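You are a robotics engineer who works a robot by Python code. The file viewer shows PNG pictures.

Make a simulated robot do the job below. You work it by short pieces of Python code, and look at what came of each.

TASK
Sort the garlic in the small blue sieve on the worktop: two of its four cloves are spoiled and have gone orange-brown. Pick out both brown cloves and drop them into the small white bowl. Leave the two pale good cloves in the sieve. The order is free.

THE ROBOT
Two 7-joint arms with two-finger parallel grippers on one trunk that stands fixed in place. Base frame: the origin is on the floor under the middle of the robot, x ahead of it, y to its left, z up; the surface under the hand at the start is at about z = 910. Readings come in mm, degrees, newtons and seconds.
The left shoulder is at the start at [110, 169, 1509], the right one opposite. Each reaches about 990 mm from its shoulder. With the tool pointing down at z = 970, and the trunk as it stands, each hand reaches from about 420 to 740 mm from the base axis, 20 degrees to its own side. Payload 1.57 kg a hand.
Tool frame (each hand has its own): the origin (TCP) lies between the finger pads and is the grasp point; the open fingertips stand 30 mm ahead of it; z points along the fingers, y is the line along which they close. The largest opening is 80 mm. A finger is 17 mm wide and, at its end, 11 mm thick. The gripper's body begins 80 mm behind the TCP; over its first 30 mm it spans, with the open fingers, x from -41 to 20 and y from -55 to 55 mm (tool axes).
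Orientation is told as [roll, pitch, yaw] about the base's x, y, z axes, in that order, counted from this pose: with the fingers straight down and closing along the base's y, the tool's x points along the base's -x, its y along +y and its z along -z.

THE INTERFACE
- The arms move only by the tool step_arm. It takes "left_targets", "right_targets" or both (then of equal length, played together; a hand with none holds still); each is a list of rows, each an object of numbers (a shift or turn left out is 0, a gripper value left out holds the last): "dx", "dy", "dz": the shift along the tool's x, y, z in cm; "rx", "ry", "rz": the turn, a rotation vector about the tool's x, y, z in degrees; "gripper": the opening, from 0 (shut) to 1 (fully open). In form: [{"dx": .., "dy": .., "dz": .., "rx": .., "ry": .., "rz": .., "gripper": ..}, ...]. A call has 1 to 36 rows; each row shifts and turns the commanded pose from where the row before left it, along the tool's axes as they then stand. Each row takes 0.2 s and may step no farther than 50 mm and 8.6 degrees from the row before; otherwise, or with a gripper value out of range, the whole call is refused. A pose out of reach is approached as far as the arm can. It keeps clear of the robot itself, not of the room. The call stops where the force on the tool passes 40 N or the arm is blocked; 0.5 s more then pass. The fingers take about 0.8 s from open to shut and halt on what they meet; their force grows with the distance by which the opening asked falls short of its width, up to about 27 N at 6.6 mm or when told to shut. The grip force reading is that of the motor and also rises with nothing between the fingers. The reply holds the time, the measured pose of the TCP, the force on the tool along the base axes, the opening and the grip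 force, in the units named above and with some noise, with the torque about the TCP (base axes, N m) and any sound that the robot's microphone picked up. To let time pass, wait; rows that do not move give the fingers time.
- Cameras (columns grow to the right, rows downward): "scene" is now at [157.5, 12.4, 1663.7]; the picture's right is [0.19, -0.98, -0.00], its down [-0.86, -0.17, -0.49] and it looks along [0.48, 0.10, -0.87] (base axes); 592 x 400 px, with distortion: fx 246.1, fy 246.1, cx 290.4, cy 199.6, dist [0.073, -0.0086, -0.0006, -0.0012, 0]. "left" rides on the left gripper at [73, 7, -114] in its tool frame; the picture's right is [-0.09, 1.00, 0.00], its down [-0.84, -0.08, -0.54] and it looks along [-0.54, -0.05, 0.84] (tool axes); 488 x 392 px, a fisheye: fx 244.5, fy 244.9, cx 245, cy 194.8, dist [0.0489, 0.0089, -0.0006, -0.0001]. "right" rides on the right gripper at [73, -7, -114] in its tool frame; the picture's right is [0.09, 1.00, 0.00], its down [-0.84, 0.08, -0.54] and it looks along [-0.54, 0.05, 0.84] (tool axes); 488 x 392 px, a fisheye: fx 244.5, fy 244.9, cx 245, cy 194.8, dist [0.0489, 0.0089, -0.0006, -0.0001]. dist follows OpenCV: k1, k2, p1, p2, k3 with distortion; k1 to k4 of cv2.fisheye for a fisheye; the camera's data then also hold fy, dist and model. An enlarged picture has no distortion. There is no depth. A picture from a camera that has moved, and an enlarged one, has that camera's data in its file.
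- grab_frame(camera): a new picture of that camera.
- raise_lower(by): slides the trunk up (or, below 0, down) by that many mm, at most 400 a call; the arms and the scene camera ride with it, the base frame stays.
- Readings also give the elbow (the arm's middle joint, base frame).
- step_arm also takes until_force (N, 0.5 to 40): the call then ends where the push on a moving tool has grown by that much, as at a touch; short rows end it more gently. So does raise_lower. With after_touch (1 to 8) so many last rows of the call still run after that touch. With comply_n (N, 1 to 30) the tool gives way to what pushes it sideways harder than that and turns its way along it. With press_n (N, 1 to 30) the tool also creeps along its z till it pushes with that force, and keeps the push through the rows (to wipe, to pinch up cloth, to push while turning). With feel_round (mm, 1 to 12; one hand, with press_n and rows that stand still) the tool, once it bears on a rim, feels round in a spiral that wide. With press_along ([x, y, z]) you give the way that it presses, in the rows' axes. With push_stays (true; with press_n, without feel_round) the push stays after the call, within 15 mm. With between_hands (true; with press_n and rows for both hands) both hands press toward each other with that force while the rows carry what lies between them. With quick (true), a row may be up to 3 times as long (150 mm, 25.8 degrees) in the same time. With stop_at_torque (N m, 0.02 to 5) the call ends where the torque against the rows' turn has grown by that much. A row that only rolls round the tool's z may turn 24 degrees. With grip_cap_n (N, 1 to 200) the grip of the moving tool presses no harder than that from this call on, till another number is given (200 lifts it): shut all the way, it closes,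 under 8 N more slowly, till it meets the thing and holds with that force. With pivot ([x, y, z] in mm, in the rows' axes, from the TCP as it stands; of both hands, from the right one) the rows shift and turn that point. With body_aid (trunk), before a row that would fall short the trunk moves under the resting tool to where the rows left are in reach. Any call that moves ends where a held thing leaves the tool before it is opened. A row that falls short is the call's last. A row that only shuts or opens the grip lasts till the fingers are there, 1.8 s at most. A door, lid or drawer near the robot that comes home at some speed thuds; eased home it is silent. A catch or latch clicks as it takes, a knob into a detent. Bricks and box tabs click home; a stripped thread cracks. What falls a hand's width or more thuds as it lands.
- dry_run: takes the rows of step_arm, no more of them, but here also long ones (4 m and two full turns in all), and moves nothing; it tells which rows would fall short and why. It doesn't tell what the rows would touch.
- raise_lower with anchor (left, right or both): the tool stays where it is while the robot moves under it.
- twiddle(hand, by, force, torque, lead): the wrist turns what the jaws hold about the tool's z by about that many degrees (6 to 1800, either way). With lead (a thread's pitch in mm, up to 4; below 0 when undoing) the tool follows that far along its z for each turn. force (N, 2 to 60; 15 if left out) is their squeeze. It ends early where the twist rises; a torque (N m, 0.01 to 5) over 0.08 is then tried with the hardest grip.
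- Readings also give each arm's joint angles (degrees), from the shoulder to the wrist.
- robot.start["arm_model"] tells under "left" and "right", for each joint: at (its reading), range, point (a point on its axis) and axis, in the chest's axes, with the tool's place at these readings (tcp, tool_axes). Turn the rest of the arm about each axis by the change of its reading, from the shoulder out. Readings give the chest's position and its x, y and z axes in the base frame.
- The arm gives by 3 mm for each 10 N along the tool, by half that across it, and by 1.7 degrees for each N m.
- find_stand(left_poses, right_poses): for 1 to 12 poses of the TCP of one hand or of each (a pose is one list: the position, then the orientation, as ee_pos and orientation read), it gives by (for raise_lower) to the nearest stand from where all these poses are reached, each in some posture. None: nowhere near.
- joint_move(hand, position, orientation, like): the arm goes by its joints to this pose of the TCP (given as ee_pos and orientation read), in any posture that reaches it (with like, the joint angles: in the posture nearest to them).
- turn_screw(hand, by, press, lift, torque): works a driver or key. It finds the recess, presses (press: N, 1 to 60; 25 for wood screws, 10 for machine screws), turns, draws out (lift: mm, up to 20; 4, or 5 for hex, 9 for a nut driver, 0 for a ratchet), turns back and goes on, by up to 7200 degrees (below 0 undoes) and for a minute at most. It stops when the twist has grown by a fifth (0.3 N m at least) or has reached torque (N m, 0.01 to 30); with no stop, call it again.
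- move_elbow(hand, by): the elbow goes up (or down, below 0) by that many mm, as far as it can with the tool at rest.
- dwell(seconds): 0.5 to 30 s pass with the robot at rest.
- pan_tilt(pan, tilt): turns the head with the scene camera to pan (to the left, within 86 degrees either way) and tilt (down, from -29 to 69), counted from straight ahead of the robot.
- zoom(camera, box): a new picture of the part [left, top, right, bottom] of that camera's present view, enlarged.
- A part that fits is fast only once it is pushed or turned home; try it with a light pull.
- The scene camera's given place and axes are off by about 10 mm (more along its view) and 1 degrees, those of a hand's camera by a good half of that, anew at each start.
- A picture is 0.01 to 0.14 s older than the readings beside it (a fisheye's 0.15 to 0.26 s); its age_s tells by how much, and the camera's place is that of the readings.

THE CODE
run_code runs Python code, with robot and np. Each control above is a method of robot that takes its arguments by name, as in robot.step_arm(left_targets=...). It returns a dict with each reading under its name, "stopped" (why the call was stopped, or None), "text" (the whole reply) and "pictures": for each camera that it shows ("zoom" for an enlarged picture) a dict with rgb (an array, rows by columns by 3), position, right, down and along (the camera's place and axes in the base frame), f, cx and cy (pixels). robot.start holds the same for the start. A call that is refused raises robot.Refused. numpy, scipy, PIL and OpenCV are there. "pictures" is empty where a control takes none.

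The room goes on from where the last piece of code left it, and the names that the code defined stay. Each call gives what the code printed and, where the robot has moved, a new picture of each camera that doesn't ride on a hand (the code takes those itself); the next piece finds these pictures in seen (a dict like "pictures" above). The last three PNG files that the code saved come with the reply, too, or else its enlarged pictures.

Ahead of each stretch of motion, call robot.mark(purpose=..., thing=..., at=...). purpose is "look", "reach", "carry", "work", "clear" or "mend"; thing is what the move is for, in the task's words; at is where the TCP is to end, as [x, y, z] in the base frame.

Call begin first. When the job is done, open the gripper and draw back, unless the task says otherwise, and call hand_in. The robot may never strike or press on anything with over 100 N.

Request:
begin()

```text
The code runs in /workdir/runs/start0.
time_s: 0.0
left_ee_pos: [721.6, 81.0, 1197.2]
left_orientation: [0.0, 0.0, 0.0]
left_wrist_force: [0.0, 0.7, 0.0]
left_moment: [0.0, -0.02, -0.03]
left_width: 79.9
left_grip_force: 0.0
left_joint angles: [-0.9, 34.6, -4.8, 1.1, 2.4, -36.0, 11.1]
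left_elbow: [526.7, 117.8, 1444.3]
right_ee_pos: [569.5, -428.9, 1243.5]
right_orientation: [0.0, 0.1, 0.0]
right_wrist_force: [0.1, -0.3, 0.7]
right_moment: [0.03, 0.02, 0.01]
right_width: 80.2
right_grip_force: 0.1
right_joint angles: [84.1, 37.0, -33.5, 5.6, 22.1, -39.6, -7.4]
right_elbow: [377.1, -401.2, 1461.5]
trunk travel left (down, up): [-823.0, 67.0]
chest position: [5.0, -1.3, 1423.4]
chest axes: [[1.0, -0.0002, -0.0033], [0.0002, 1.0, 0.0011], [0.0033, -0.0011, 1.0]]
head pan, tilt: [11.1, 60.5]
at 0 s; pictures: scene
```

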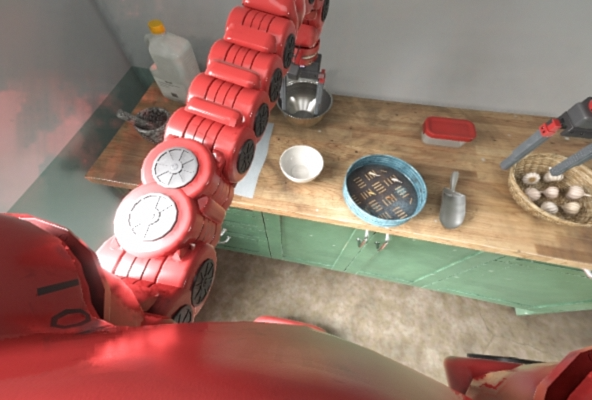

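```python
print(robot.start.keys())
from PIL import Image
z=robot.zoom(camera="scene",box=[335,145,435,235])
p=z['pictures']['zoom']; print({k:v for k,v in p.items() if k!='rgb'}, p['rgb'].shape)
Image.fromarray(p['rgb']).save('z1.png')
z2=robot.zoom(camera="scene",box=[260,110,480,250])
Image.fromarray(z2['pictures']['zoom']['rgb']).save('z2.png')
print({k:v for k,v in robot.start['pictures']['scene'].items() if k!='rgb'})
print(robot.start['arm_model'])
```

```text
dict_keys(['stopped', 'text', 'time_s', 'left_ee_pos', 'left_orientation', 'left_wrist_force', 'left_moment', 'left_width', 'left_grip_force', 'left_joint angles', 'left_elbow', 'right_ee_pos', 'right_orientation', 'right_wrist_force', 'right_moment', 'right_width', 'right_grip_force', 'right_joint angles', 'right_elbow', 'trunk travel left (down, up)', 'chest position', 'chest axes', 'head pan, tilt', 'pictures', 'arm_model'])
{'position': array([ 157.5,   12.4, 1663.7]), 'right': array([ 0.192 , -0.9814, -0.0017]), 'down': array([-0.856 , -0.1667, -0.4894]), 'along': array([ 0.48  ,  0.0954, -0.8721]), 'f': 1096.8, 'cx': -118.6, 'cy': 241.7, 'age_s': 0.129} (399, 592, 3)
{'position': array([ 157.5,   12.4, 1663.7]), 'right': array([ 0.192 , -0.9814, -0.0017]), 'down': array([-0.856 , -0.1667, -0.4894]), 'along': array([ 0.48  ,  0.0954, -0.8721]), 'f': 246.1, 'cx': 290.4, 'cy': 199.6, 'fy': 246.1, 'dist': array([ 0.073 , -0.0086, -0.0006, -0.0012,  0.    ]), 'model': 'radial', 'age_s': 0.129}
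{'left': {'at': [-0.93, 34.57, -4.85, 1.14, 2.42, -36.0, 11.08], 'range': [[-141.0, 141.0], [-24.0, 37.0], [-36.0, 36.0], [-17.0, 37.0], [-164.0, 164.0], [-39.0, 39.0], [-172.0, 172.0]], 'point': [[105.1, 171.0, 85.7], [192.1, 169.4, -66.9], [303.5, 162.8, -39.3], [521.5, 120.5, 22.0], [575.1, 110.0, 40.0], [713.2, 82.8, -6.8], [713.5, 82.7, -66.8]], 'axis': [[-0.0033, 0.0011, 1.0], [-0.0488, -2.9996, 0.003], [-0.4807, 0.0098, 1.9414], [-0.7181, -3.9318, -0.158], [-0.9318, 0.1828, -0.3135], [-0.5781, -2.9438, 0.002], [-0.0048, 0.0016, 1.0]], 'slides': [False, False, False, False, False, False, False], 'tcp': [714.2, 82.5, -221.8], 'tool_axes': [[-1.0, 0.0006, -0.0048], [0.0006, 1.0, -0.0016], [0.0048, -0.0016, -1.0]]}, 'right': {'at': [84.09, 36.99, -33.53, 5.56, 22.14, -39.57, -7.37], 'range': [[-141.0, 141.0], [-24.0, 37.0], [-36.0, 36.0], [-17.0, 37.0], [-164.0, 164.0], [-39.0, 39.0], [-172.0, 172.0]], 'point': [[105.1, -167.8, 86.1], [114.8, -257.4, -60.7], [156.5, -352.2, -22.6], [371.1, -400.8, 40.7], [421.0, -407.3, 68.7], [561.1, -425.4, 40.4], [561.4, -425.5, -19.6]], 'axis': [[0.0033, -0.0011, -1.0], [-2.9841, -0.3088, -0.0094], [0.0797, -0.714, -1.8665], [-1.2011, -3.5804, 1.3182], [0.8671, -0.1122, 0.4854], [-0.3851, -2.9752, 0.0003], [0.0054, -0.0008, -1.0]], 'slides': [False, False, False, False, False, False, False], 'tcp': [562.2, -425.6, -174.6], 'tool_axes': [[-1.0, 0.0001, -0.0054], [0.0001, 1.0, -0.0008], [0.0054, -0.0008, -1.0]]}}
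at 0 s; pictures: z1.png, z2.png
```

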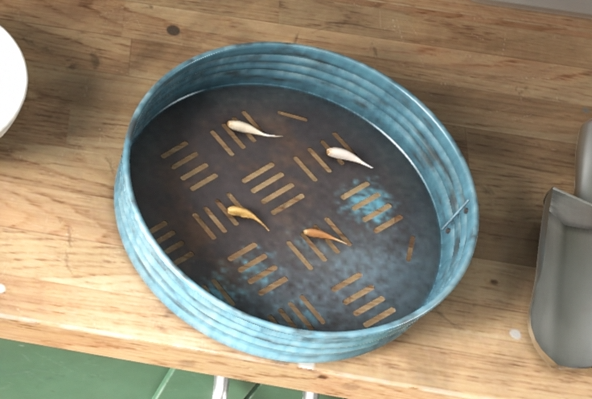

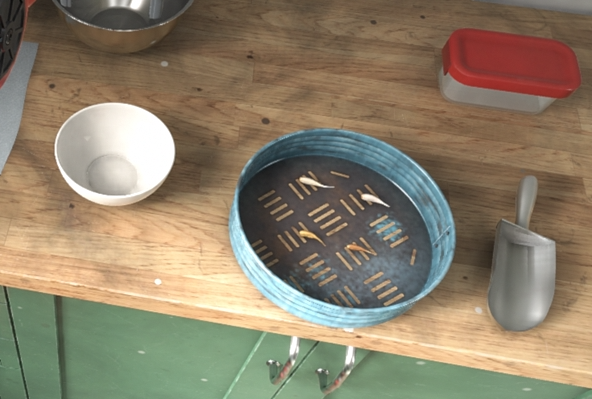

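```python
z=robot.zoom(camera="scene",box=[362,168,408,206])
pz=z['pictures']['zoom']; print({k:v for k,v in pz.items() if k!='rgb'}, pz['rgb'].shape)
Image.fromarray(pz['rgb']).resize((1184,798),Image.LANCZOS).save('z1.png')
fl=robot.grab_frame(camera="left")['pictures']['left']
fr=robot.grab_frame(camera="right")['pictures']['right']
for f in (fl,fr): print({k:v for k,v in f.items() if k!='rgb'})
Image.fromarray(fl['rgb']).resize((976,784),Image.LANCZOS).save('l.png')
Image.fromarray(fr['rgb']).resize((976,784),Image.LANCZOS).save('r.png')
```

```text
{'position': array([ 157.5,   12.4, 1663.7]), 'right': array([ 0.192 , -0.9814, -0.0017]), 'down': array([-0.856 , -0.1667, -0.4894]), 'along': array([ 0.48  ,  0.0954, -0.8721]), 'f': 2600.1, 'cx': -692.4, 'cy': 331.1, 'age_s': 0.129} (399, 592, 3)
{'position': array([ 650. ,   87.7, 1310.7]), 'right': array([0.093 , 0.9957, 0.0018]), 'down': array([ 0.8374, -0.0792,  0.5408]), 'along': array([ 0.5386, -0.0488, -0.8411]), 'f': 244.5, 'cx': 245.0, 'cy': 194.8, 'fy': 244.9, 'dist': array([ 0.0489,  0.0089, -0.0006, -0.0001]), 'model': 'fisheye', 'age_s': 0.206}
{'position': array([ 499.3, -435.2, 1358.3]), 'right': array([-0.0911,  0.9959,  0.0012]), 'down': array([0.8381, 0.076 , 0.5402]), 'along': array([ 0.5379,  0.0503, -0.8415]), 'f': 244.5, 'cx': 245.0, 'cy': 194.8, 'fy': 244.9, 'dist': array([ 0.0489,  0.0089, -0.0006, -0.0001]), 'model': 'fisheye', 'age_s': 0.215}
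at 0 s; pictures: z1.png, l.png, r.png
```

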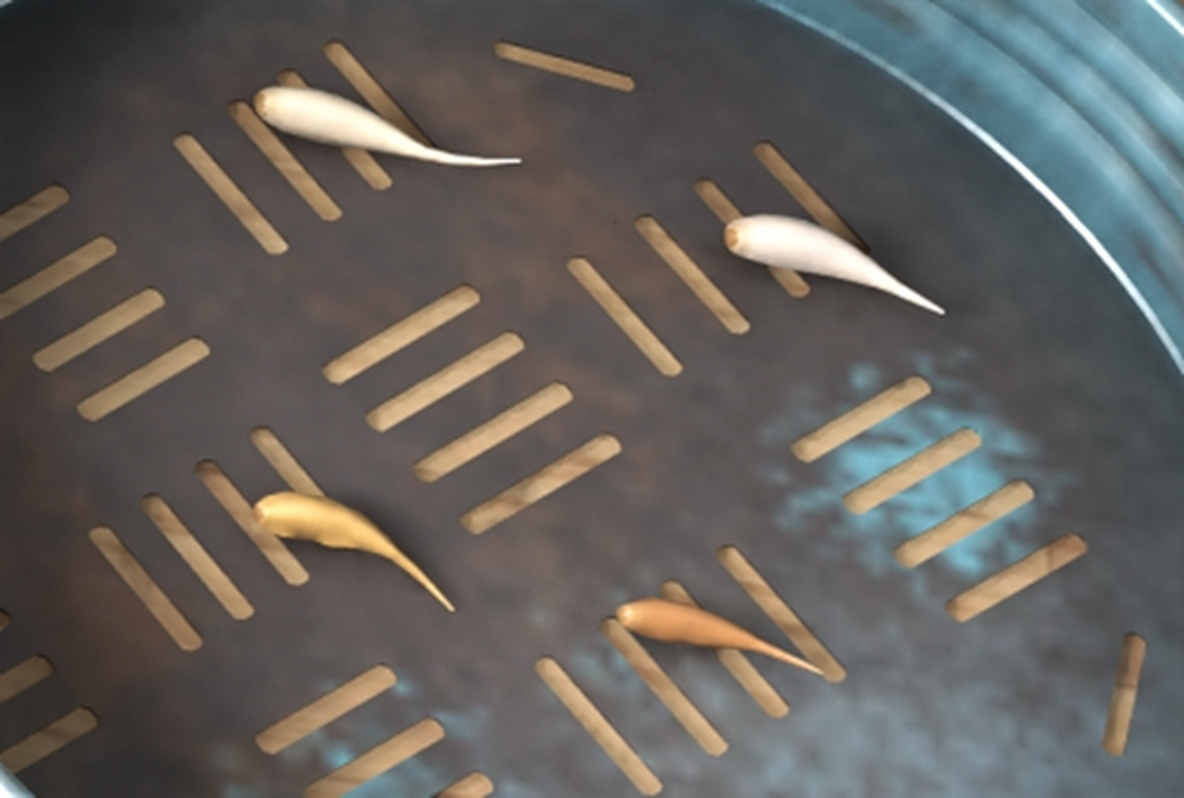

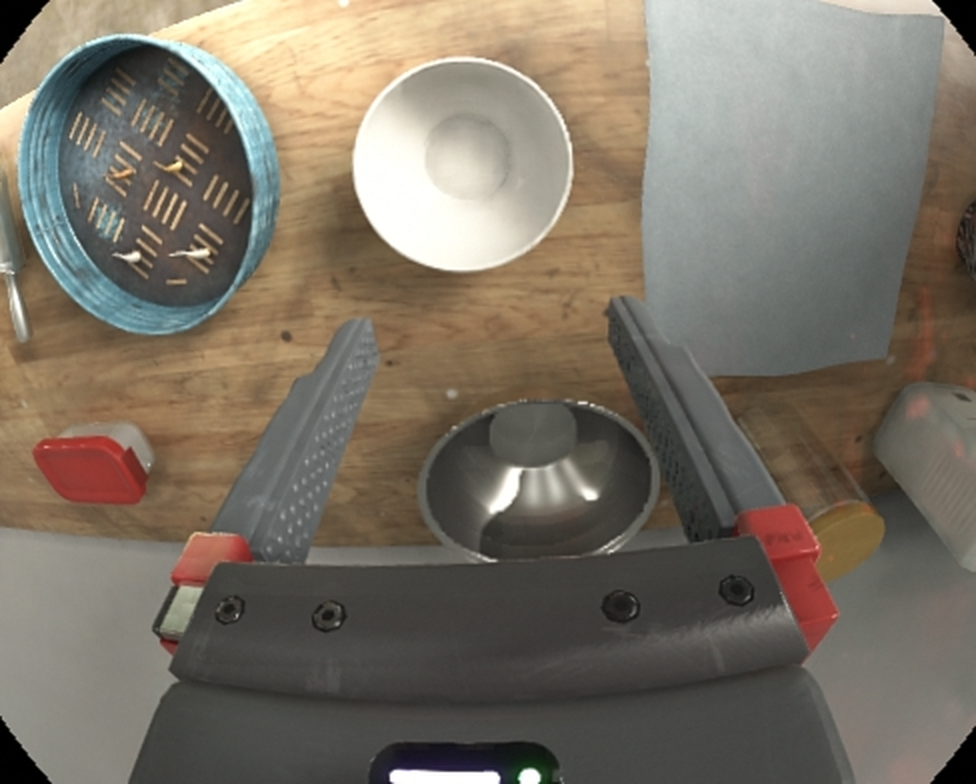

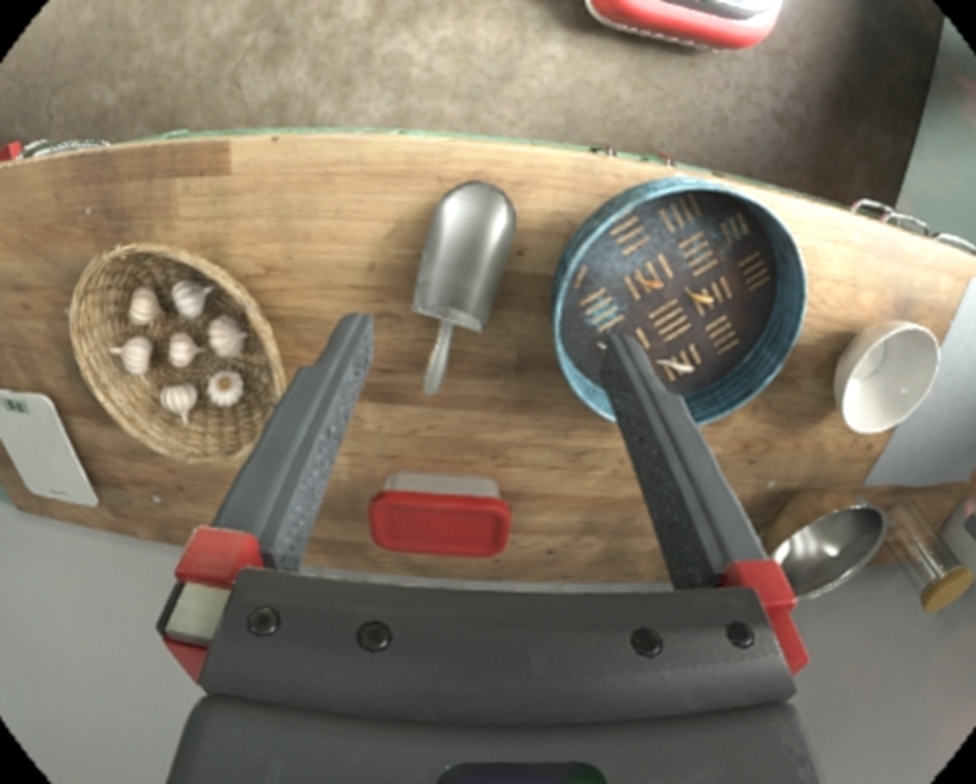

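```python
zl=robot.zoom(camera="left",box=[35,55,125,145])['pictures']['zoom']
zr=robot.zoom(camera="right",box=[295,115,385,205])['pictures']['zoom']
for f in (zl,zr): print({k:v for k,v in f.items() if k!='rgb'},f['rgb'].shape)
def sv(p,name,s=2):
    im=Image.fromarray(p['rgb']); im.resize((im.width*s,im.height*s),Image.LANCZOS).save(name)
sv(zl,'l.png'); sv(zr,'r.png')
```

```text
{'position': array([ 650. ,   87.7, 1310.7]), 'right': array([0.093 , 0.9957, 0.0018]), 'down': array([ 0.8374, -0.0792,  0.5408]), 'along': array([ 0.5386, -0.0488, -0.8411]), 'f': 694.1, 'cx': 858.2, 'cy': 605.8, 'age_s': 0.206} (488, 488, 3)
{'position': array([ 499.3, -435.2, 1358.3]), 'right': array([-0.0911,  0.9959,  0.0012]), 'down': array([0.8381, 0.076 , 0.5402]), 'along': array([ 0.5379,  0.0503, -0.8415]), 'f': 1092.7, 'cx': -226.3, 'cy': 421.7, 'age_s': 0.215} (488, 488, 3)
at 0 s; pictures: l.png, r.png
```

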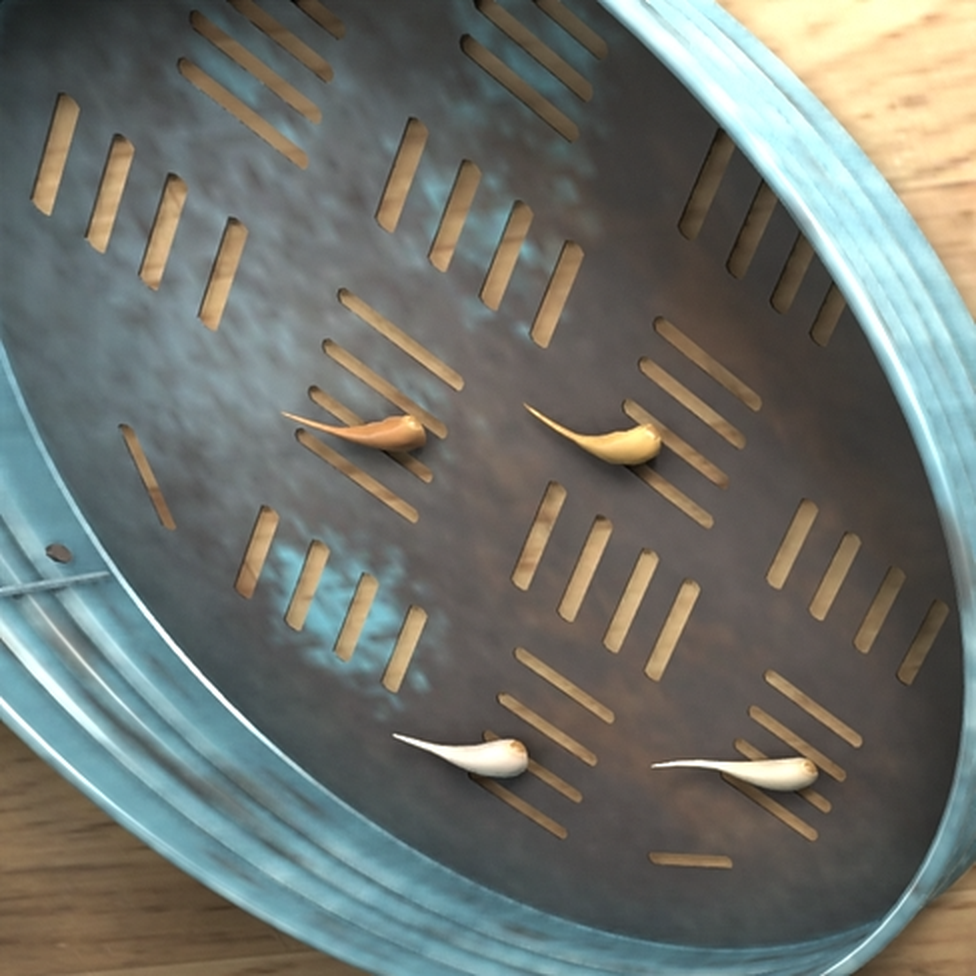

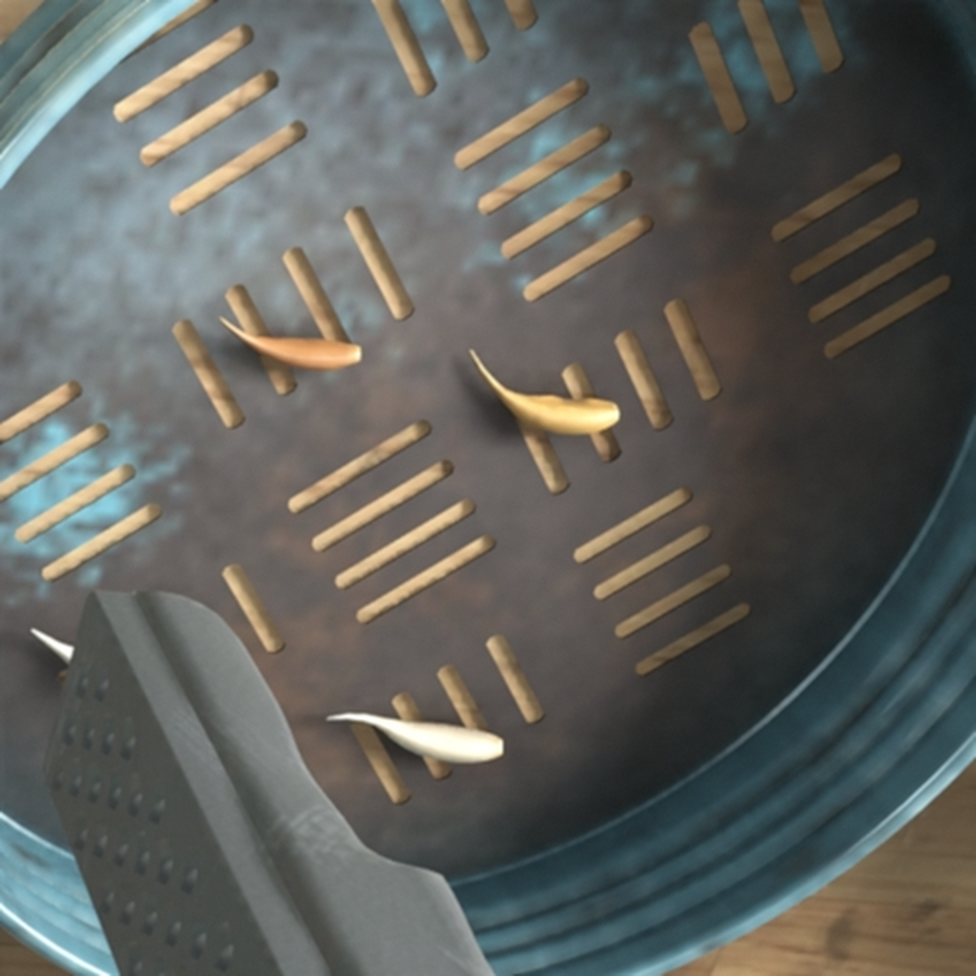

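```python
import cv2
from scipy.spatial.transform import Rotation as Rot
def ray(p,u,v,s=1):
    u=(u+0.5)/s-0.5; v=(v+0.5)/s-0.5
    m=p.get('model')
    K=np.array([[p['f'],0,p['cx']],[0,p.get('fy',p['f']),p['cy']],[0,0,1.]])
    pt=np.array([[[u,v]]],float)
    if m=='fisheye': x,y=cv2.fisheye.undistortPoints(pt,K,np.array(p['dist'],float))[0,0]
    elif m=='radial': x,y=cv2.undistortPoints(pt,K,np.array(p['dist'],float))[0,0]
    else: x,y=(u-p['cx'])/p['f'],(v-p['cy'])/p['f']
    d=x*np.array(p['right'])+y*np.array(p['down'])+np.array(p['along'])
    return np.array(p['position'],float),d/np.linalg.norm(d)
def tri(rs):
    A=np.zeros((3,3));b=np.zeros(3)
    for o,d in rs:
        M=np.eye(3)-np.outer(d,d);A+=M;b+=M@o
    X=np.linalg.solve(A,b)
    return X,[round(float(np.linalg.norm(np.cross(X-o,d))),1) for o,d in rs]
def onz(r,z):
    o,d=r; return o+d*(z-o[2])/d[2]
np.set_printoptions(precision=1,suppress=True)
pts={'Yroot':[(260,514),(655,437),(619,412)],'Ytip':[(453,610),(525,405),(472,350)],
'Oroot':[(620,614),(417,428),(361,354)],'Otip':[(824,674),(283,414),(221,319)],
'Aroot':[(260,102),(812,768),(503,746)],'Atip':[(521,160),(652,766),(328,719)],'Btip':[(944,312),(394,735),(32,630)],
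's1':[(466,526),(556,485),(428,426)],'s2':[(617,441),(521,585),(292,507)],'s3':[(327,378),(692,581),(492,541)],'s4':[(476,291),(654,678),(361,618)]}
for k,(a,b,c) in pts.items():
    rs=[ray(pz,*a,2),ray(zl,*b,2),ray(zr,*c,2)]
    print(k,*tri(rs),'| LR',*tri(rs[1:]),'| SL',*tri(rs[:2]),'| SR',*tri(rs[::2]))
ps=robot.start['pictures']['scene']
zb=robot.zoom(camera="scene",box=[270,135,335,192])['pictures']['zoom']; sv(zb,'z1.png')
zbl=robot.zoom(camera="left",box=[165,15,300,150])['pictures']['zoom']; sv(zbl,'l.png')
zs=robot.zoom(camera="scene",box=[335,145,435,235])['pictures']['zoom']; sv(zs,'z2.png')
```

```text
Yroot [ 654.4 -180.   905.4] [7.1, 5.4, 4.9] | LR [ 652.8 -184.7  905.6] [3.0, 3.0] | SL [ 648.9 -171.6  919.9] [2.3, 2.3] | SR [ 662.5 -176.8  892.7] [2.2, 2.2]
Ytip [ 645.  -213.8  899.8] [6.9, 5.5, 5.2] | LR [ 643.3 -218.3  899.8] [3.5, 3.5] | SL [ 639.6 -204.7  914. ] [1.6, 1.6] | SR [ 653.2 -211.6  886.9] [2.2, 2.2]
Oroot [ 646.8 -240.   904.7] [6.8, 5.1, 4.9] | LR [ 645.2 -244.4  905. ] [3.0, 3.0] | SL [ 641.8 -230.7  917.9] [1.7, 1.7] | SR [ 654.8 -238.2  891.8] [2.2, 2.2]
Otip [ 641.2 -272.5  905.2] [6.0, 5.1, 5.0] | LR [ 639.7 -276.4  905.3] [3.6, 3.6] | SL [ 636.3 -263.1  917.2] [0.9, 0.9] | SR [ 649.1 -271.8  892.9] [1.9, 1.9]
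Aroot [ 739.1 -177.2  905.5] [8.4, 6.2, 5.4] | LR [ 737.1 -182.5  905.1] [3.2, 3.2] | SL [ 728.9 -166.1  925.3] [1.4, 1.4] | SR [ 750.8 -173.4  891.2] [2.6, 2.6]
Atip [ 734.2 -222.1  907.1] [7.9, 6.1, 5.6] | LR [ 732.3 -227.   906.8] [3.6, 3.6] | SL [ 724.7 -210.2  925.1] [0.7, 0.7] | SR [ 746.2 -219.6  892.5] [2.3, 2.3]
Btip [ 719.7 -295.7  902.2] [7.2, 5.6, 5.4] | LR [ 717.9 -300.2  901.8] [3.6, 3.6] | SL [ 712.  -283.5  917.2] [0.1, 0.1] | SR [ 731.2 -295.4  887.5] [2.3, 2.3]
s1 [ 663.4 -216.8  898. ] [7.5, 5.9, 5.6] | LR [ 661.7 -221.7  898.1] [3.7, 3.7] | SL [ 657.  -206.7  913.6] [1.8, 1.8] | SR [ 672.9 -214.4  883.5] [2.2, 2.2]
s2 [ 685.9 -241.6  896.8] [7.0, 5.7, 5.3] | LR [ 684.1 -246.   896.4] [3.7, 3.7] | SL [ 679.1 -231.   912. ] [0.7, 0.7] | SR [ 695.6 -240.   883.5] [2.3, 2.3]
s3 [ 689.5 -193.   897.2] [8.0, 6.3, 5.8] | LR [ 687.7 -198.1  897.3] [4.0, 4.0] | SL [ 681.5 -182.5  914.7] [1.8, 1.8] | SR [ 700.2 -189.8  882.3] [2.1, 2.1]
s4 [ 712.5 -217.4  896.6] [7.4, 5.8, 5.3] | LR [ 710.6 -222.   896.2] [3.5, 3.5] | SL [ 704.4 -206.6  913.5] [0.8, 0.8] | SR [ 723.  -215.1  883. ] [2.4, 2.4]
at 0 s; pictures: z1.png, l.png, z2.png
```

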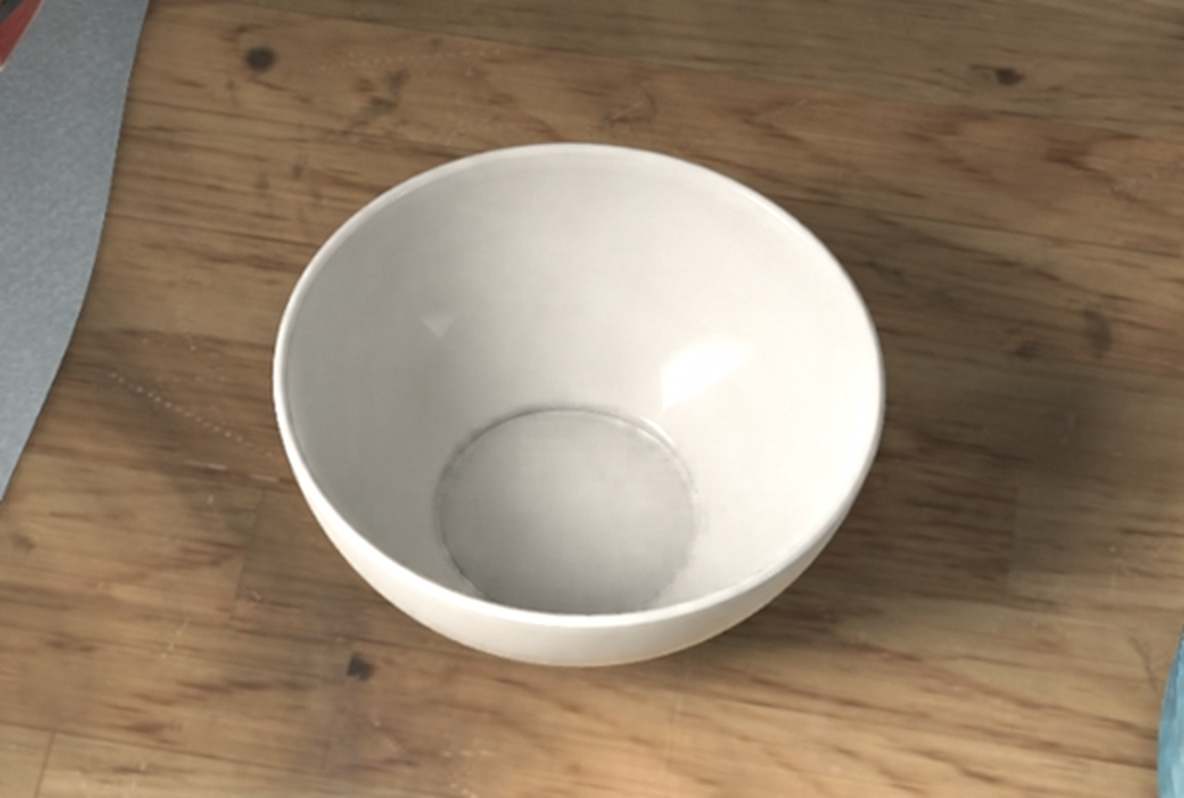

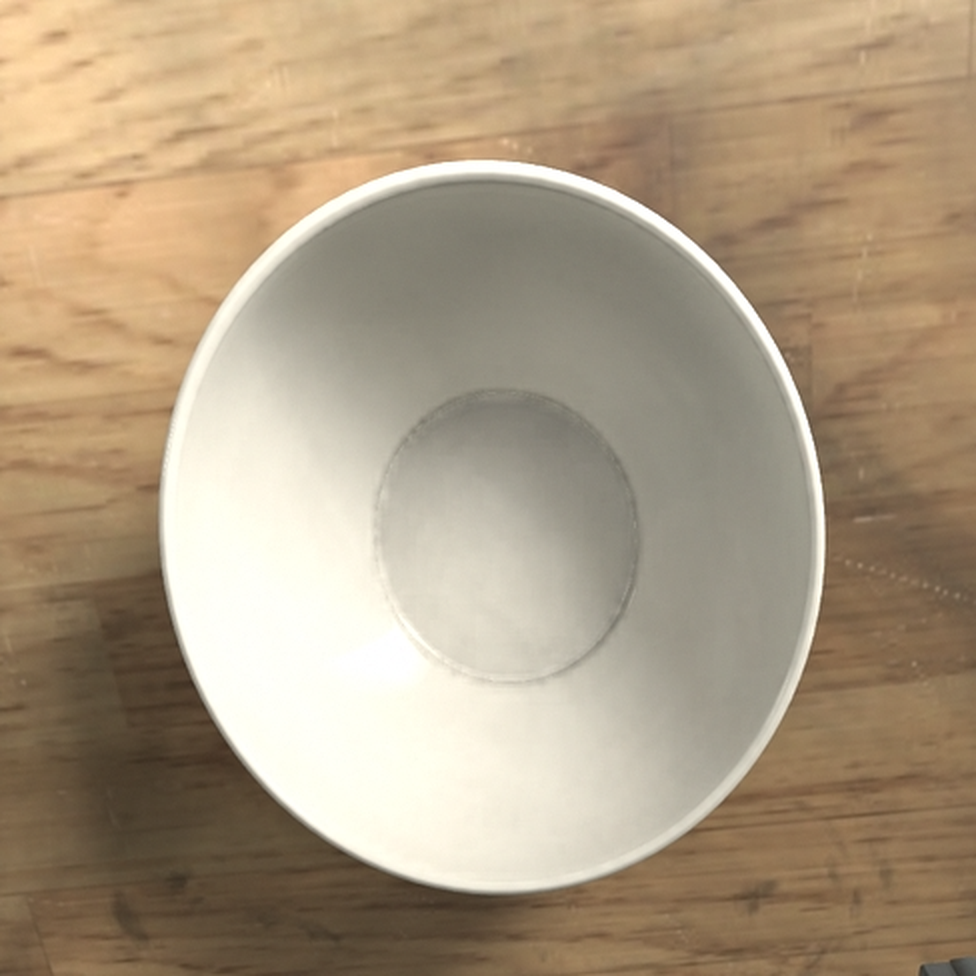

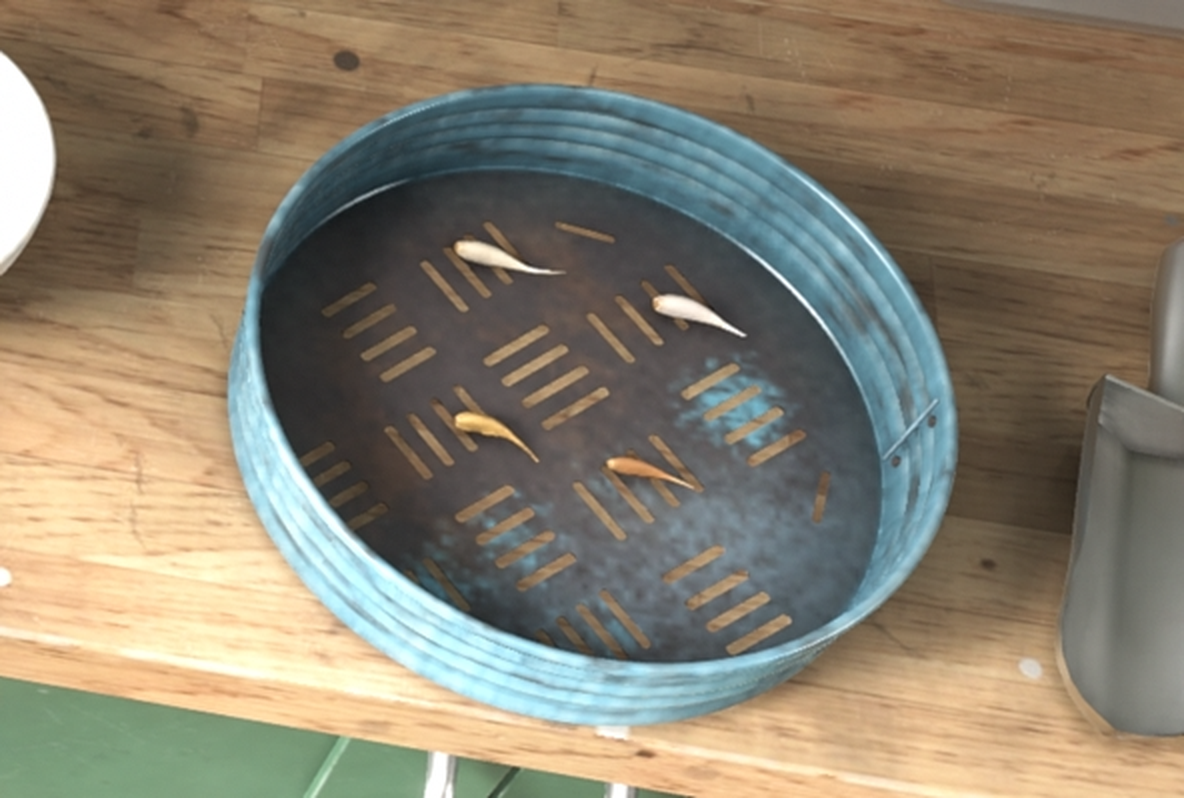

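```python
from scipy.optimize import least_squares
def circfit(obs,x0):
    def f(x):
        r=[]
        for p,uv in obs:
            for u,v in uv:
                P=onz(ray(p,u,v,2),x[2]); r.append(np.hypot(P[0]-x[0],P[1]-x[1])-x[3])
        return r
    s=least_squares(f,x0); return s.x,np.abs(s.fun).max()
bs=[(575,143),(274,370),(885,390),(580,627),(370,200),(780,205),(800,560),(350,535)]
bl=[(480,160),(161,520),(825,545),(510,893),(255,275),(715,270),(730,795),(250,780)]
print('bowl rim',circfit([(zb,bs),(zbl,bl)],[660,70,970,70]))
print('bowl floor',circfit([(zb,[(565,408),(436,510),(697,515),(470,435),(660,435)]),(zbl,[(500,391),(378,530),(637,535),(512,682)])],[660,70,915,30]))
ss=[(540,84),(253,290),(952,420),(660,675),(330,165),(800,170),(880,600),(350,545),(480,635)]
print('sieve rim',circfit([(zs,ss),(fl,[(125,35),(19,170),(160,333),(252,190),(60,65),(70,290)]),(fr,[(690,180),(806,290),(554,310),(760,395),(590,225)])],[670,-220,970,130]))
for yaw in (90,-90,80,-100):
  for h in ('left','right'):
    poses=[[652,-193,940,0,0,yaw],[645,-252,940,0,0,yaw],[650,-220,1040,0,0,yaw],[660,65,1040,0,0,yaw],[660,65,980,0,0,yaw]]
    try:
        r=robot.find_stand(**{h+'_poses':poses}); print(h,yaw,r['text'])
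    except Exception as e: print(h,yaw,e)
```

```text
bowl rim (array([689.4,  72.1, 981.1,  73.9]), np.float64(7.587604883129842))
bowl floor (array([687.3,  74.3, 928.1,  33.4]), np.float64(7.822602351430415))
sieve rim (array([ 665.4, -221.8,  945.1,  133.3]), np.float64(10.337011852077197))
left 90 by: None
right 90 by: None
left -90 by: None
right -90 by: None
left 80 by: None
right 80 by: None
left -100 by: None
right -100 by: None
at 0 s; pictures: scene
```

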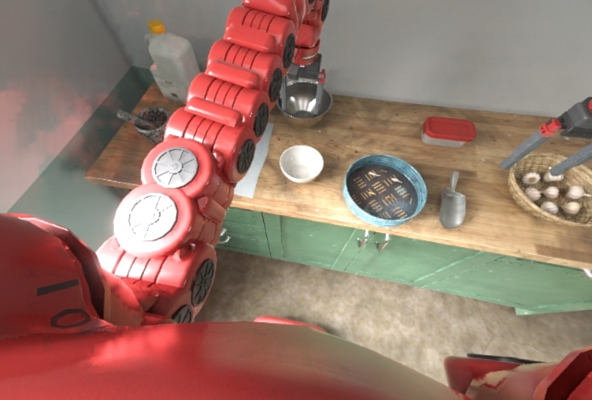

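```python
for h in ('left','right'):
  for yaw in (90,-90,0):
    out=[]
    for P in [[652,-193,940],[645,-252,940],[650,-220,1040],[685,72,1040],[685,72,990]]:
        r=robot.find_stand(**{h+'_poses':[P+[0,0,yaw]]}); out.append(r['text'].replace('\n',' '))
    print(h,yaw,out)
print(r.keys())
```

```text
left 90 ['by: None', 'by: None', 'by: None', 'by: -100.0', 'by: -100.0']
left -90 ['by: None', 'by: None', 'by: None', 'by: -100.0', 'by: -100.0']
left 0 ['by: None', 'by: None', 'by: None', 'by: -100.0', 'by: -100.0']
right 90 ['by: -100.0', 'by: -100.0', 'by: 0.0', 'by: None', 'by: None']
right -90 ['by: -100.0', 'by: -100.0', 'by: 0.0', 'by: None', 'by: None']
right 0 ['by: -100.0', 'by: -100.0', 'by: 0.0', 'by: None', 'by: None']
dict_keys(['stopped', 'text', 'by', 'pictures'])
at 0 s; pictures: scene
```

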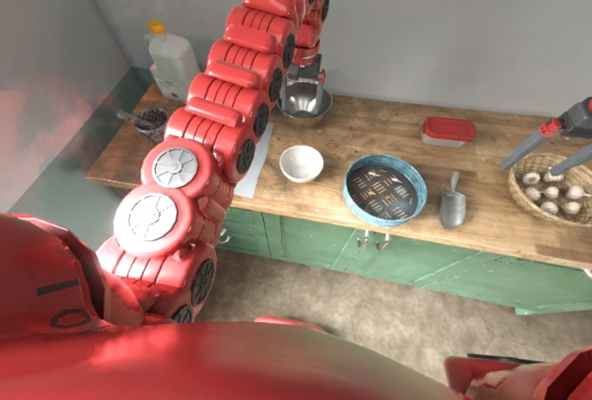

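```python
R0=np.diag([-1.,1,-1])
def Rof(o): return Rot.from_euler('xyz',o,degrees=True).as_matrix()@R0
def oof(R): return Rot.from_matrix(R@R0.T).as_euler('xyz',degrees=True)
def mkrow(p0,Ra,p1,Rb,g=None):
    d=Ra.T@(np.array(p1,float)-np.array(p0,float))/10
    rv=Rot.from_matrix(Ra.T@Rb).as_rotvec(degrees=True)
    r=dict(dx=d[0],dy=d[1],dz=d[2],rx=rv[0],ry=rv[1],rz=rv[2]); r={k:float(v) for k,v in r.items()}
    if g is not None: r['gripper']=float(g)
    return r
st=robot.start
def dry(h,wps,st):
    p=np.array(st[h+'_ee_pos']);R=Rof(st[h+'_orientation']);rows=[]
    for w in wps:
        Rn=Rof(w[3:6]); rows.append(mkrow(p,R,w[:3],Rn)); p=np.array(w[:3]);R=Rn
    return robot.dry_run(**{h+'_targets':rows})['text']
print(dry('right',[[650,-220,1040,0,0,90],[652,-193,940,0,0,90],[650,-193,1040,0,0,90],[670,-50,1040,0,0,90],[685,72,1040,0,0,90]],st))
print(dry('left',[[685,0,1100,0,0,-45],[670,-100,1060,0,0,-90],[650,-193,1040,0,0,-90],[652,-193,940,0,0,-90],[645,-252,940,0,0,-90]],st))
```

```text
right hand would fall short: row 1, 2, 3, 4, 5 (row 1: joint 3, 6 at its end (1 is at the shoulder); short by 246.0 mm and 73.0 degrees; no clear posture reaches the last pose from here; it does with the tool turned by [0.0, -15.0, 0.0] degrees about the base axes; with body_aid the robot looks for a place from which the rows are in reach)
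left hand would fall short: row 3, 4, 5 (row 3: the arm can't take that pose from this posture; short by 97.0 mm and 0.0 degrees; no clear posture reaches the last pose from here; it does with the tool turned by [-21.0, -21.0, 0.0] degrees about the base axes; with body_aid the robot looks for a place from which the rows are in reach)
at 0 s; pictures: scene
```

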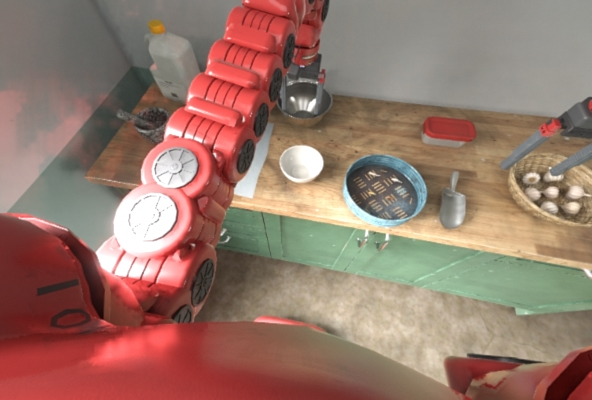

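```python
AM=st['arm_model']
CP=np.array(st['chest position']);CA=np.array(st['chest axes']).T
def fk(h,q,dz=0,allp=False):
    m=AM[h];R=np.eye(3);t=np.zeros(3);P=[]
    for i in range(7):
        a=np.array(m['axis'][i]);pt=np.array(m['point'][i])
        P.append(CP+[0,0,dz]+CA@(R@pt+t))
        Ri=cv2.Rodrigues(a*np.radians(q[i]-m['at'][i]))[0]
        t=t+R@(pt-Ri@pt);R=R@Ri
    p=CP+[0,0,dz]+CA@(R@np.array(m['tcp'])+t);Rt=CA@R@np.array(m['tool_axes']).T
    return (p,Rt,np.array(P)) if allp else (p,Rt)
for h in AM:
    p,R,P=fk(h,AM[h]['at'],0,True);print(p,oof(R));print(P)
def ik(h,p,R,q0,dz=0,w=0.0):
    rg=np.array(AM[h]['range']);sc=np.linalg.norm(AM[h]['axis'],axis=1)
    q0=np.clip(q0,rg[:,0]+1e-3,rg[:,1]-1e-3)
    def f(q):
        a,b=fk(h,q,dz);return np.r_[a-p,cv2.Rodrigues(b@R.T)[0].ravel()*300,(w+1e-3)*(q-q0)*sc]
    s=least_squares(f,q0,bounds=(rg[:,0],rg[:,1]),max_nfev=60,x_scale=1/sc)
    return s.x,np.linalg.norm(s.fun[:3]),np.degrees(np.linalg.norm(s.fun[3:6])/300)
import time;t0=time.time()
rng=np.random.default_rng(0)
for h in ('right','left'):
  rg=np.array(AM[h]['range'])
  for dz in (0,-100,-200):
    for P in ([645,-252,940],[652,-193,940],[688,72,1010]):
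        sols=[ik(h,np.array(P),Rof([0,0,90 if h=='right' else -90]),rng.uniform(rg[:,0],rg[:,1])*0.6,dz) for _ in range(5)]
        sols.sort(key=lambda s:s[1]+s[2]*5);print(h,dz,P,sols[0][0],np.round(sols[0][1:],1))
print(time.time()-t0)
```

```text
[ 718.5   81.3 1199.3] [-0.  -0.1 -0. ]
[[ 110.4  169.6 1508.9]
 [ 196.9  168.1 1356.1]
 [ 308.4  161.5 1383.3]
 [ 526.6  119.1 1443.8]
 [ 580.3  108.5 1461.6]
 [ 718.2   81.4 1414.3]
 [ 718.3   81.3 1354.3]]
[ 566.5 -426.8 1246.5] [ 0.  -0.1 -0. ]
[[ 110.4 -169.2 1509. ]
 [ 119.5 -258.7 1362. ]
 [ 161.4 -353.5 1399.9]
 [ 376.2 -402.2 1462.4]
 [ 426.1 -408.8 1490.3]
 [ 566.1 -426.9 1461.5]
 [ 566.3 -426.9 1401.5]]
right 0 [645, -252, 940] [  -4.7   16.6    9.9    0.1 -164.    17.7   69.5] [0. 0.]
right 0 [652, -193, 940] [ 17.9  24.4  -9.2  -1.3  -5.5 -23.  -88.4] [0. 0.]
right 0 [688, 72, 1010] [-13.5  23.2  -4.8   8.7  -3.4 -34.1 -68.4] [17.3  2.3]
right -100 [645, -252, 940] [ -18.8   19.7   25.4   12.5   26.4  -38.9 -105.1] [0. 0.]
right -100 [652, -193, 940] [ -26.5   24.4   20.7   -9.  -163.7   14.2   64.1] [0. 0.]
right -100 [688, 72, 1010] [-13.5  26.7  -4.8   8.7  -1.8 -38.1 -67.8] [6.2 0.8]
right -200 [645, -252, 940] [ -10.5   33.9   16.5   -3.1   -6.4  -29.2 -111.7] [0. 0.]
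right -200 [652, -193, 940] [  9.2  35.4  -2.5  -7.5   1.5 -25.3 -94.6] [0. 0.]
right -200 [688, 72, 1010] [-13.4  31.8  -4.5   5.8   0.9 -39.  -67.2] [9.  1.4]
left 0 [645, -252, 940] [-36.8  23.1  -0.7   7.   -0.5 -29.9 -51.9] [59.5  7.3]
left 0 [652, -193, 940] [-32.4  22.9  -0.7   7.   -0.5 -30.5 -56.3] [40.  5.]
left 0 [688, 72, 1010] [-13.6  29.1   3.4  -2.2   0.3 -26.2 -83.3] [0. 0.]
left -100 [645, -252, 940] [-36.9  26.3  -0.7   7.   -0.3 -33.8 -51.8] [40.5  5.3]
left -100 [652, -193, 940] [-32.4  26.2  -0.7   7.   -0.3 -34.5 -56.3] [21.1  2.8]
left -100 [688, 72, 1010] [-39.4  27.4  22.6   8.    6.1 -38.8 -92.8] [0. 0.]
left -200 [645, -252, 940] [-36.9  29.6  -0.7   6.9  -0.  -37.3 -51.7] [34.1  4.7]
left -200 [652, -193, 940] [-32.4  29.6  -0.7   7.   -0.  -38.2 -56.2] [14.9  2. ]
left -200 [688, 72, 1010] [ 21.   34.2 -20.8   4.4   9.3 -38.9 -65.8] [0. 0.]
2.4032678604125977
at 0 s; pictures: none, as the robot has not moved
```

```python
for nm,a,b in (('Y',(260,514),(385,545)),('O',(620,614),(745,641))):
    A=onz(ray(pz,*a,2),910);B=onz(ray(pz,*b,2),910);print(nm,A,B,np.degrees(np.arctan2(*(B-A)[1::-1])))
q0=np.array(st['right_joint angles'])
def rows_from(poses,p,R,gs=None):
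    rows=[]
    for i,(pn,Rn) in enumerate(poses):
        rows.append(mkrow(p,R,pn,Rn,None if gs is None else gs[i]));p=pn;R=Rn
    return rows
pS=np.array(st['right_ee_pos']);RS=Rof(st['right_orientation'])
H1=np.array([645,-255,1030.]);RH=Rof([0,0,90])
for seed in ([20,28,-10,0,0,-28,-85],[40,28,-22,5,10,-33,-80],[0,28,3,0,0,-28,-99]):
    q1,e,a=ik('right',H1,RH,np.array(seed,float));print(q1,e,a)
    N=16;poses=[]
    off=pS-fk('right',q0)[0]
    for i in range(1,N+1):
        s=i/N;p,R=fk('right',q0+(q1-q0)*s);poses.append((p+off*(1-s),R))
    for p,R in poses[1::2]: print('  ',p,oof(R))
    print(robot.dry_run(right_targets=rows_from(poses,pS,RS))['text'])
poses=[(pS+(H1-pS)*i/16,Rof([0,0,90*i/16])) for i in range(1,17)]
print('straight',robot.dry_run(right_targets=rows_from(poses,pS,RS))['text'])
```

```text
Y [ 653.6 -172.1  910. ] [ 651.5 -192.9  910. ] -95.82690260442125
O [ 645.4 -231.8  910. ] [ 644.1 -252.3  910. ] -93.6353560759789
[ 26.8  29.9 -11.3  -5.5  -0.1 -22.6 -94.3] 4.5206921612460584e-06 0.0
   [ 599.9 -417.3 1228.4] [ 0.6 -2.7  9.7]
   [ 625.6 -402.2 1208.7] [ 0.5 -4.5 19.8]
   [ 645.9 -383.5 1184.7] [-0.2 -5.4 30.2]
   [ 660.  -361.6 1156.9] [-1.  -5.5 41. ]
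   [ 667.2 -336.9 1126.4] [-1.7 -4.7 52.4]
   [ 667.2 -310.2 1094.3] [-1.9 -3.3 64.3]
   [ 659.7 -282.5 1061.7] [-1.3 -1.6 76.8]
   [ 645. -255. 1030.] [ 0.  0. 90.]
every row is in reach
[ 46.5  27.5 -25.9  -1.1  -5.9 -27.  -84.1] 3.313095818059943e-06 0.0
   [ 591.4 -414.7 1223.7] [ 0.5 -1.6  9.8]
   [ 610.4 -398.2 1201.3] [ 0.5 -2.7 19.9]
   [ 626.1 -379.2 1176.4] [ 0.2 -3.2 30.4]
   [ 638.3 -357.9 1149.5] [-0.3 -3.2 41.3]
   [ 646.4 -334.5 1120.9] [-0.7 -2.8 52.7]
   [ 650.4 -309.3 1091.2] [-0.9 -1.9 64.6]
   [ 650.  -282.6 1060.7] [-0.7 -0.9 77. ]
   [ 645. -255. 1030.] [ 0. -0. 90.]
every row is in reach
[   5.4   29.7    5.5   -4.9    0.2  -23.2 -106.4] 4.169842897206213e-06 0.0
   [ 610.3 -421.8 1237.8] [ 0.7 -4.1 10. ]
   [ 644.4 -409.  1223.8] [ 0.4 -6.9 20.2]
   [ 670.6 -390.7 1201.7] [-0.6 -8.4 30.7]
   [ 687.5 -367.3 1172.7] [-1.7 -8.6 41.6]
   [ 693.8 -340.1 1138.4] [-2.6 -7.5 52.9]
   [ 688.6 -310.8 1101.4] [-2.8 -5.4 64.6]
   [ 672.1 -281.6 1064.4] [-2.  -2.7 77. ]
   [ 645. -255. 1030.] [ 0.  0. 90.]
every row is in reach
straight right hand would fall short: row 4, 5 (row 4: joint 3, 6 at its end (1 is at the shoulder); short by 10.0 mm and 3.0 degrees; another posture of the arm reaches the last pose; with body_aid the robot looks for a place from which the rows are in reach)
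at 0 s; pictures: scene
```

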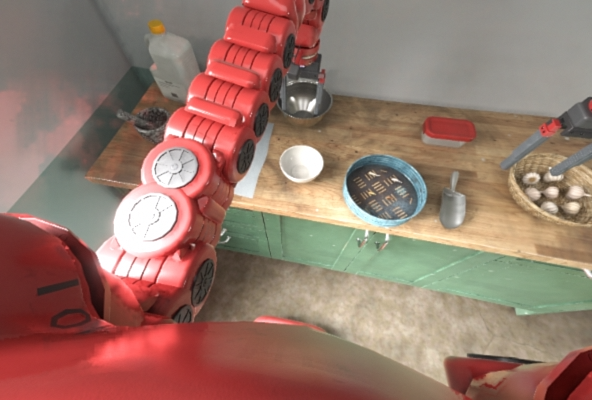

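```python
H1=np.array([645,-254,1020.]);RH=Rof([0,0,86])
q1,e,a=ik('right',H1,RH,np.array([20,28,-10,0,0,-28,-85.]))
def jpath(N,ease=False):
    poses=[]
    for i in range(1,N+1):
        s=i/N
        if ease: s=0.5*s+0.5*(3*s*s-2*s**3)
        p,R=fk('right',q0+(q1-q0)*s);poses.append((p+off*(1-s),R))
    return poses
def lean(deg,heading,yaw):
    # fingers point outward along heading
    ax=np.array([np.sin(np.radians(heading)),-np.cos(np.radians(heading)),0])
    return Rot.from_rotvec(ax*deg,degrees=True).as_matrix()@Rof([0,0,yaw])
for L in (15,22,28):
    RB=lean(L,22,95);tip=np.array([685,66,945.]);PB=tip-30*RB[:,2]
    RM=lean(L*0.5,22,90)
    seq=jpath(14)+[(np.array([645,-254,928.]),RH),(np.array([645,-250,1020.]),RH),(np.array([660,-90,1050.]),RM),(PB+[0,-15,65],RB),(PB,RB)]
    seq2=seq+[(PB+[0,-15,65],RB),(np.array([660,-90,1050.]),RM),(np.array([652,-194,1010.]),RH),(np.array([652,-194,928.]),RH)]
    print(L,RB[:,2],oof(RB),robot.dry_run(right_targets=rows_from(seq2,pS,RS))['text'])
    for P in (PB,PB+[0,-15,65]):
        q,e,a=ik('right',P,RB,q1);print(q,round(e,1));print(fk('right',q,0,True)[2][3:])
print(ik('right',np.array([645,-254,928.]),RH,q1))
```

```text
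15 [ 0.2  0.1 -1. ] [-14.4  -4.3  95.5] right hand would fall short: row 17 (row 17: joint 2, 3 at its end (1 is at the shoulder); short by 51.0 mm and 3.0 degrees; another posture of the arm reaches the last pose; with body_aid the robot looks for a place from which the rows are in reach)
[ -9.   25.4  -7.8  -0.7  -4.7 -19.6 -69.5] 0.0
[[ 503.4  -13.6 1317.7]
 [ 553.5    9.9 1301.7]
 [ 626.2   42.3 1181.7]
 [ 640.6   48.1 1123.7]]
[ -3.5  29.5 -11.1  -4.2  -1.7 -18.9 -68.7] 0.0
[[ 508.5  -27.4 1387.6]
 [ 557.8   -3.6 1369.6]
 [ 626.2   27.3 1246.7]
 [ 640.6   33.1 1188.7]]
22 [ 0.3  0.1 -0.9] [-21.1  -6.3  96.2] right hand would fall short: row 17, 18, 19, 20, 21, 22 (row 17: joint 2, 3 at its end (1 is at the shoulder); short by 92.0 mm and 7.0 degrees; another posture of the arm reaches the last pose; with body_aid the robot looks for a place from which the rows are in reach)
[ -5.6  26.1 -10.9  -4.1  -8.8 -13.7 -63.3] 0.0
[[ 503.4  -14.5 1331.1]
 [ 548.2   10.4 1305. ]
 [ 599.9   31.7 1172.2]
 [ 620.8   40.1 1116.5]]
[ -0.7  30.1 -13.8  -7.   -3.3 -13.5 -64.5] 0.0
[[ 504.7  -27.7 1397.4]
 [ 549.7   -3.6 1370.7]
 [ 599.9   16.7 1237.2]
 [ 620.8   25.1 1181.5]]
28 [ 0.4  0.2 -0.9] [-27.   -7.9  96.9] right hand would fall short: row 17, 18, 19, 20, 21, 22 (row 17: joint 2, 3 at its end (1 is at the shoulder); short by 101.0 mm and 9.0 degrees; another posture of the arm reaches the last pose; with body_aid the robot looks for a place from which the rows are in reach)
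[ -5.9  26.3 -11.8  -6.4 -16.   -9.  -54.6] 0.0
[[ 499.5   -6.5 1333.5]
 [ 539.2   18.4 1299.9]
 [ 578.3   23.  1161.3]
 [ 604.5   33.5 1108.4]]
[  0.   30.2 -15.4  -9.   -8.4  -9.  -57.5] 0.0
[[ 500.1  -21.5 1398.7]
 [ 540.4    2.3 1365.2]
 [ 578.4    8.  1226.3]
 [ 604.5   18.5 1173.4]]
(array([ 28.2,  23.3, -11.9,  -0.1,  -8.4, -23.7, -89. ]), np.float64(2.287278246050479e-06), np.float64(0.0))
at 0 s; pictures: scene
```

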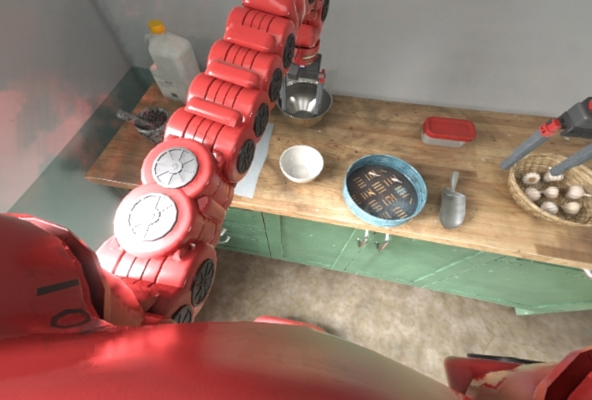

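```python
print('jar lid',tri([ray(fl,845,540,2),ray(fr,945,590,2)]))
from scipy.interpolate import PchipInterpolator
def carry(tipA,yawA,tipB,L,N,ztop=1020):
    # fingertip path: up, across, down; lean grows toward the bowl
    A=np.array(tipA,float);B=np.array(tipB,float)
    C=np.array([A,[A[0],A[1],ztop+10],[A[0],A[1]+20,ztop+25],[B[0],B[1]-20,ztop+15],[B[0],B[1],ztop],B])
    from math import comb
    t=np.linspace(0,1,400);n=len(C)-1
    P=sum(comb(n,k)*((1-t)**(n-k)*t**k)[:,None]*C[k] for k in range(n+1))
    s=np.r_[0,np.cumsum(np.linalg.norm(np.diff(P,axis=0),axis=1))];s/=s[-1]
    out=[]
    for i in range(0,N+1):
        u=i/N;u=0.35*u+0.65*(3*u*u-2*u**3)
        tp=np.array([np.interp(u,s,P[:,k]) for k in range(3)])
        f=np.clip((tp[1]-A[1])/(B[1]-A[1]),0,1)
        rho=lambda X:np.hypot(X[0]-110,X[1]+169)
        g=np.clip((rho(tp)-548)/(rho(B)-548),0,1)
        R=lean(L*g,22,yawA+(92-yawA)*f)
        out.append((tp-30*R[:,2],R))
    return out
pL=np.array(st['left_ee_pos']);RL=Rof(st['left_orientation'])
for L in (12,15,18):
    c=carry([645,-254,900],86,[685,68,945],L,14)
    seq=jpath(14)+c
    lrows=[dict(dy=18/14)]*14+[dict(dy=0.)]*len(c)
    print(L,robot.dry_run(right_targets=rows_from(seq,pS,RS),left_targets=lrows)['text'])
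for p,R in c: print(p+30*R[:,2],oof(R))
```

```text
jar lid (array([1058.4,  437.4, 1031.6]), [0.6, 0.6])
12 every row is in reach
15 every row is in reach
18 every row is in reach
[ 645. -254.  900.] [ 0.  0. 86.]
[ 645.  -253.8  915.6] [ 0.  0. 86.]
[ 645.1 -252.4  938.8] [ 0.  0. 86.]
[ 645.7 -246.1  967.6] [ 0.   0.  86.1]
[ 648.  -226.8  996.1] [ 0.   0.  86.5]
[ 652.1 -193.4 1014.6] [ 0.   0.  87.1]
[ 657.2 -153.7 1024. ] [ 0.   0.  87.9]
[ 662.6 -111.7 1027.7] [-1.7 -0.7 88.7]
[ 668.   -69.6 1027.4] [-4.2 -1.8 89.5]
[ 673.3  -28.9 1023.7] [-7.3 -2.9 90.4]
[ 678.1    8.7 1016.2] [-10.7  -4.1  91.3]
[ 682.    40.7 1003.4] [-14.   -5.2  92.1]
[684.4  61.4 982.8] [-16.3  -5.9  92.7]
[685.   67.4 960.5] [-16.9  -6.   92.9]
[685.  68. 945.] [-17.   -6.1  92.9]
at 0 s; pictures: scene
```

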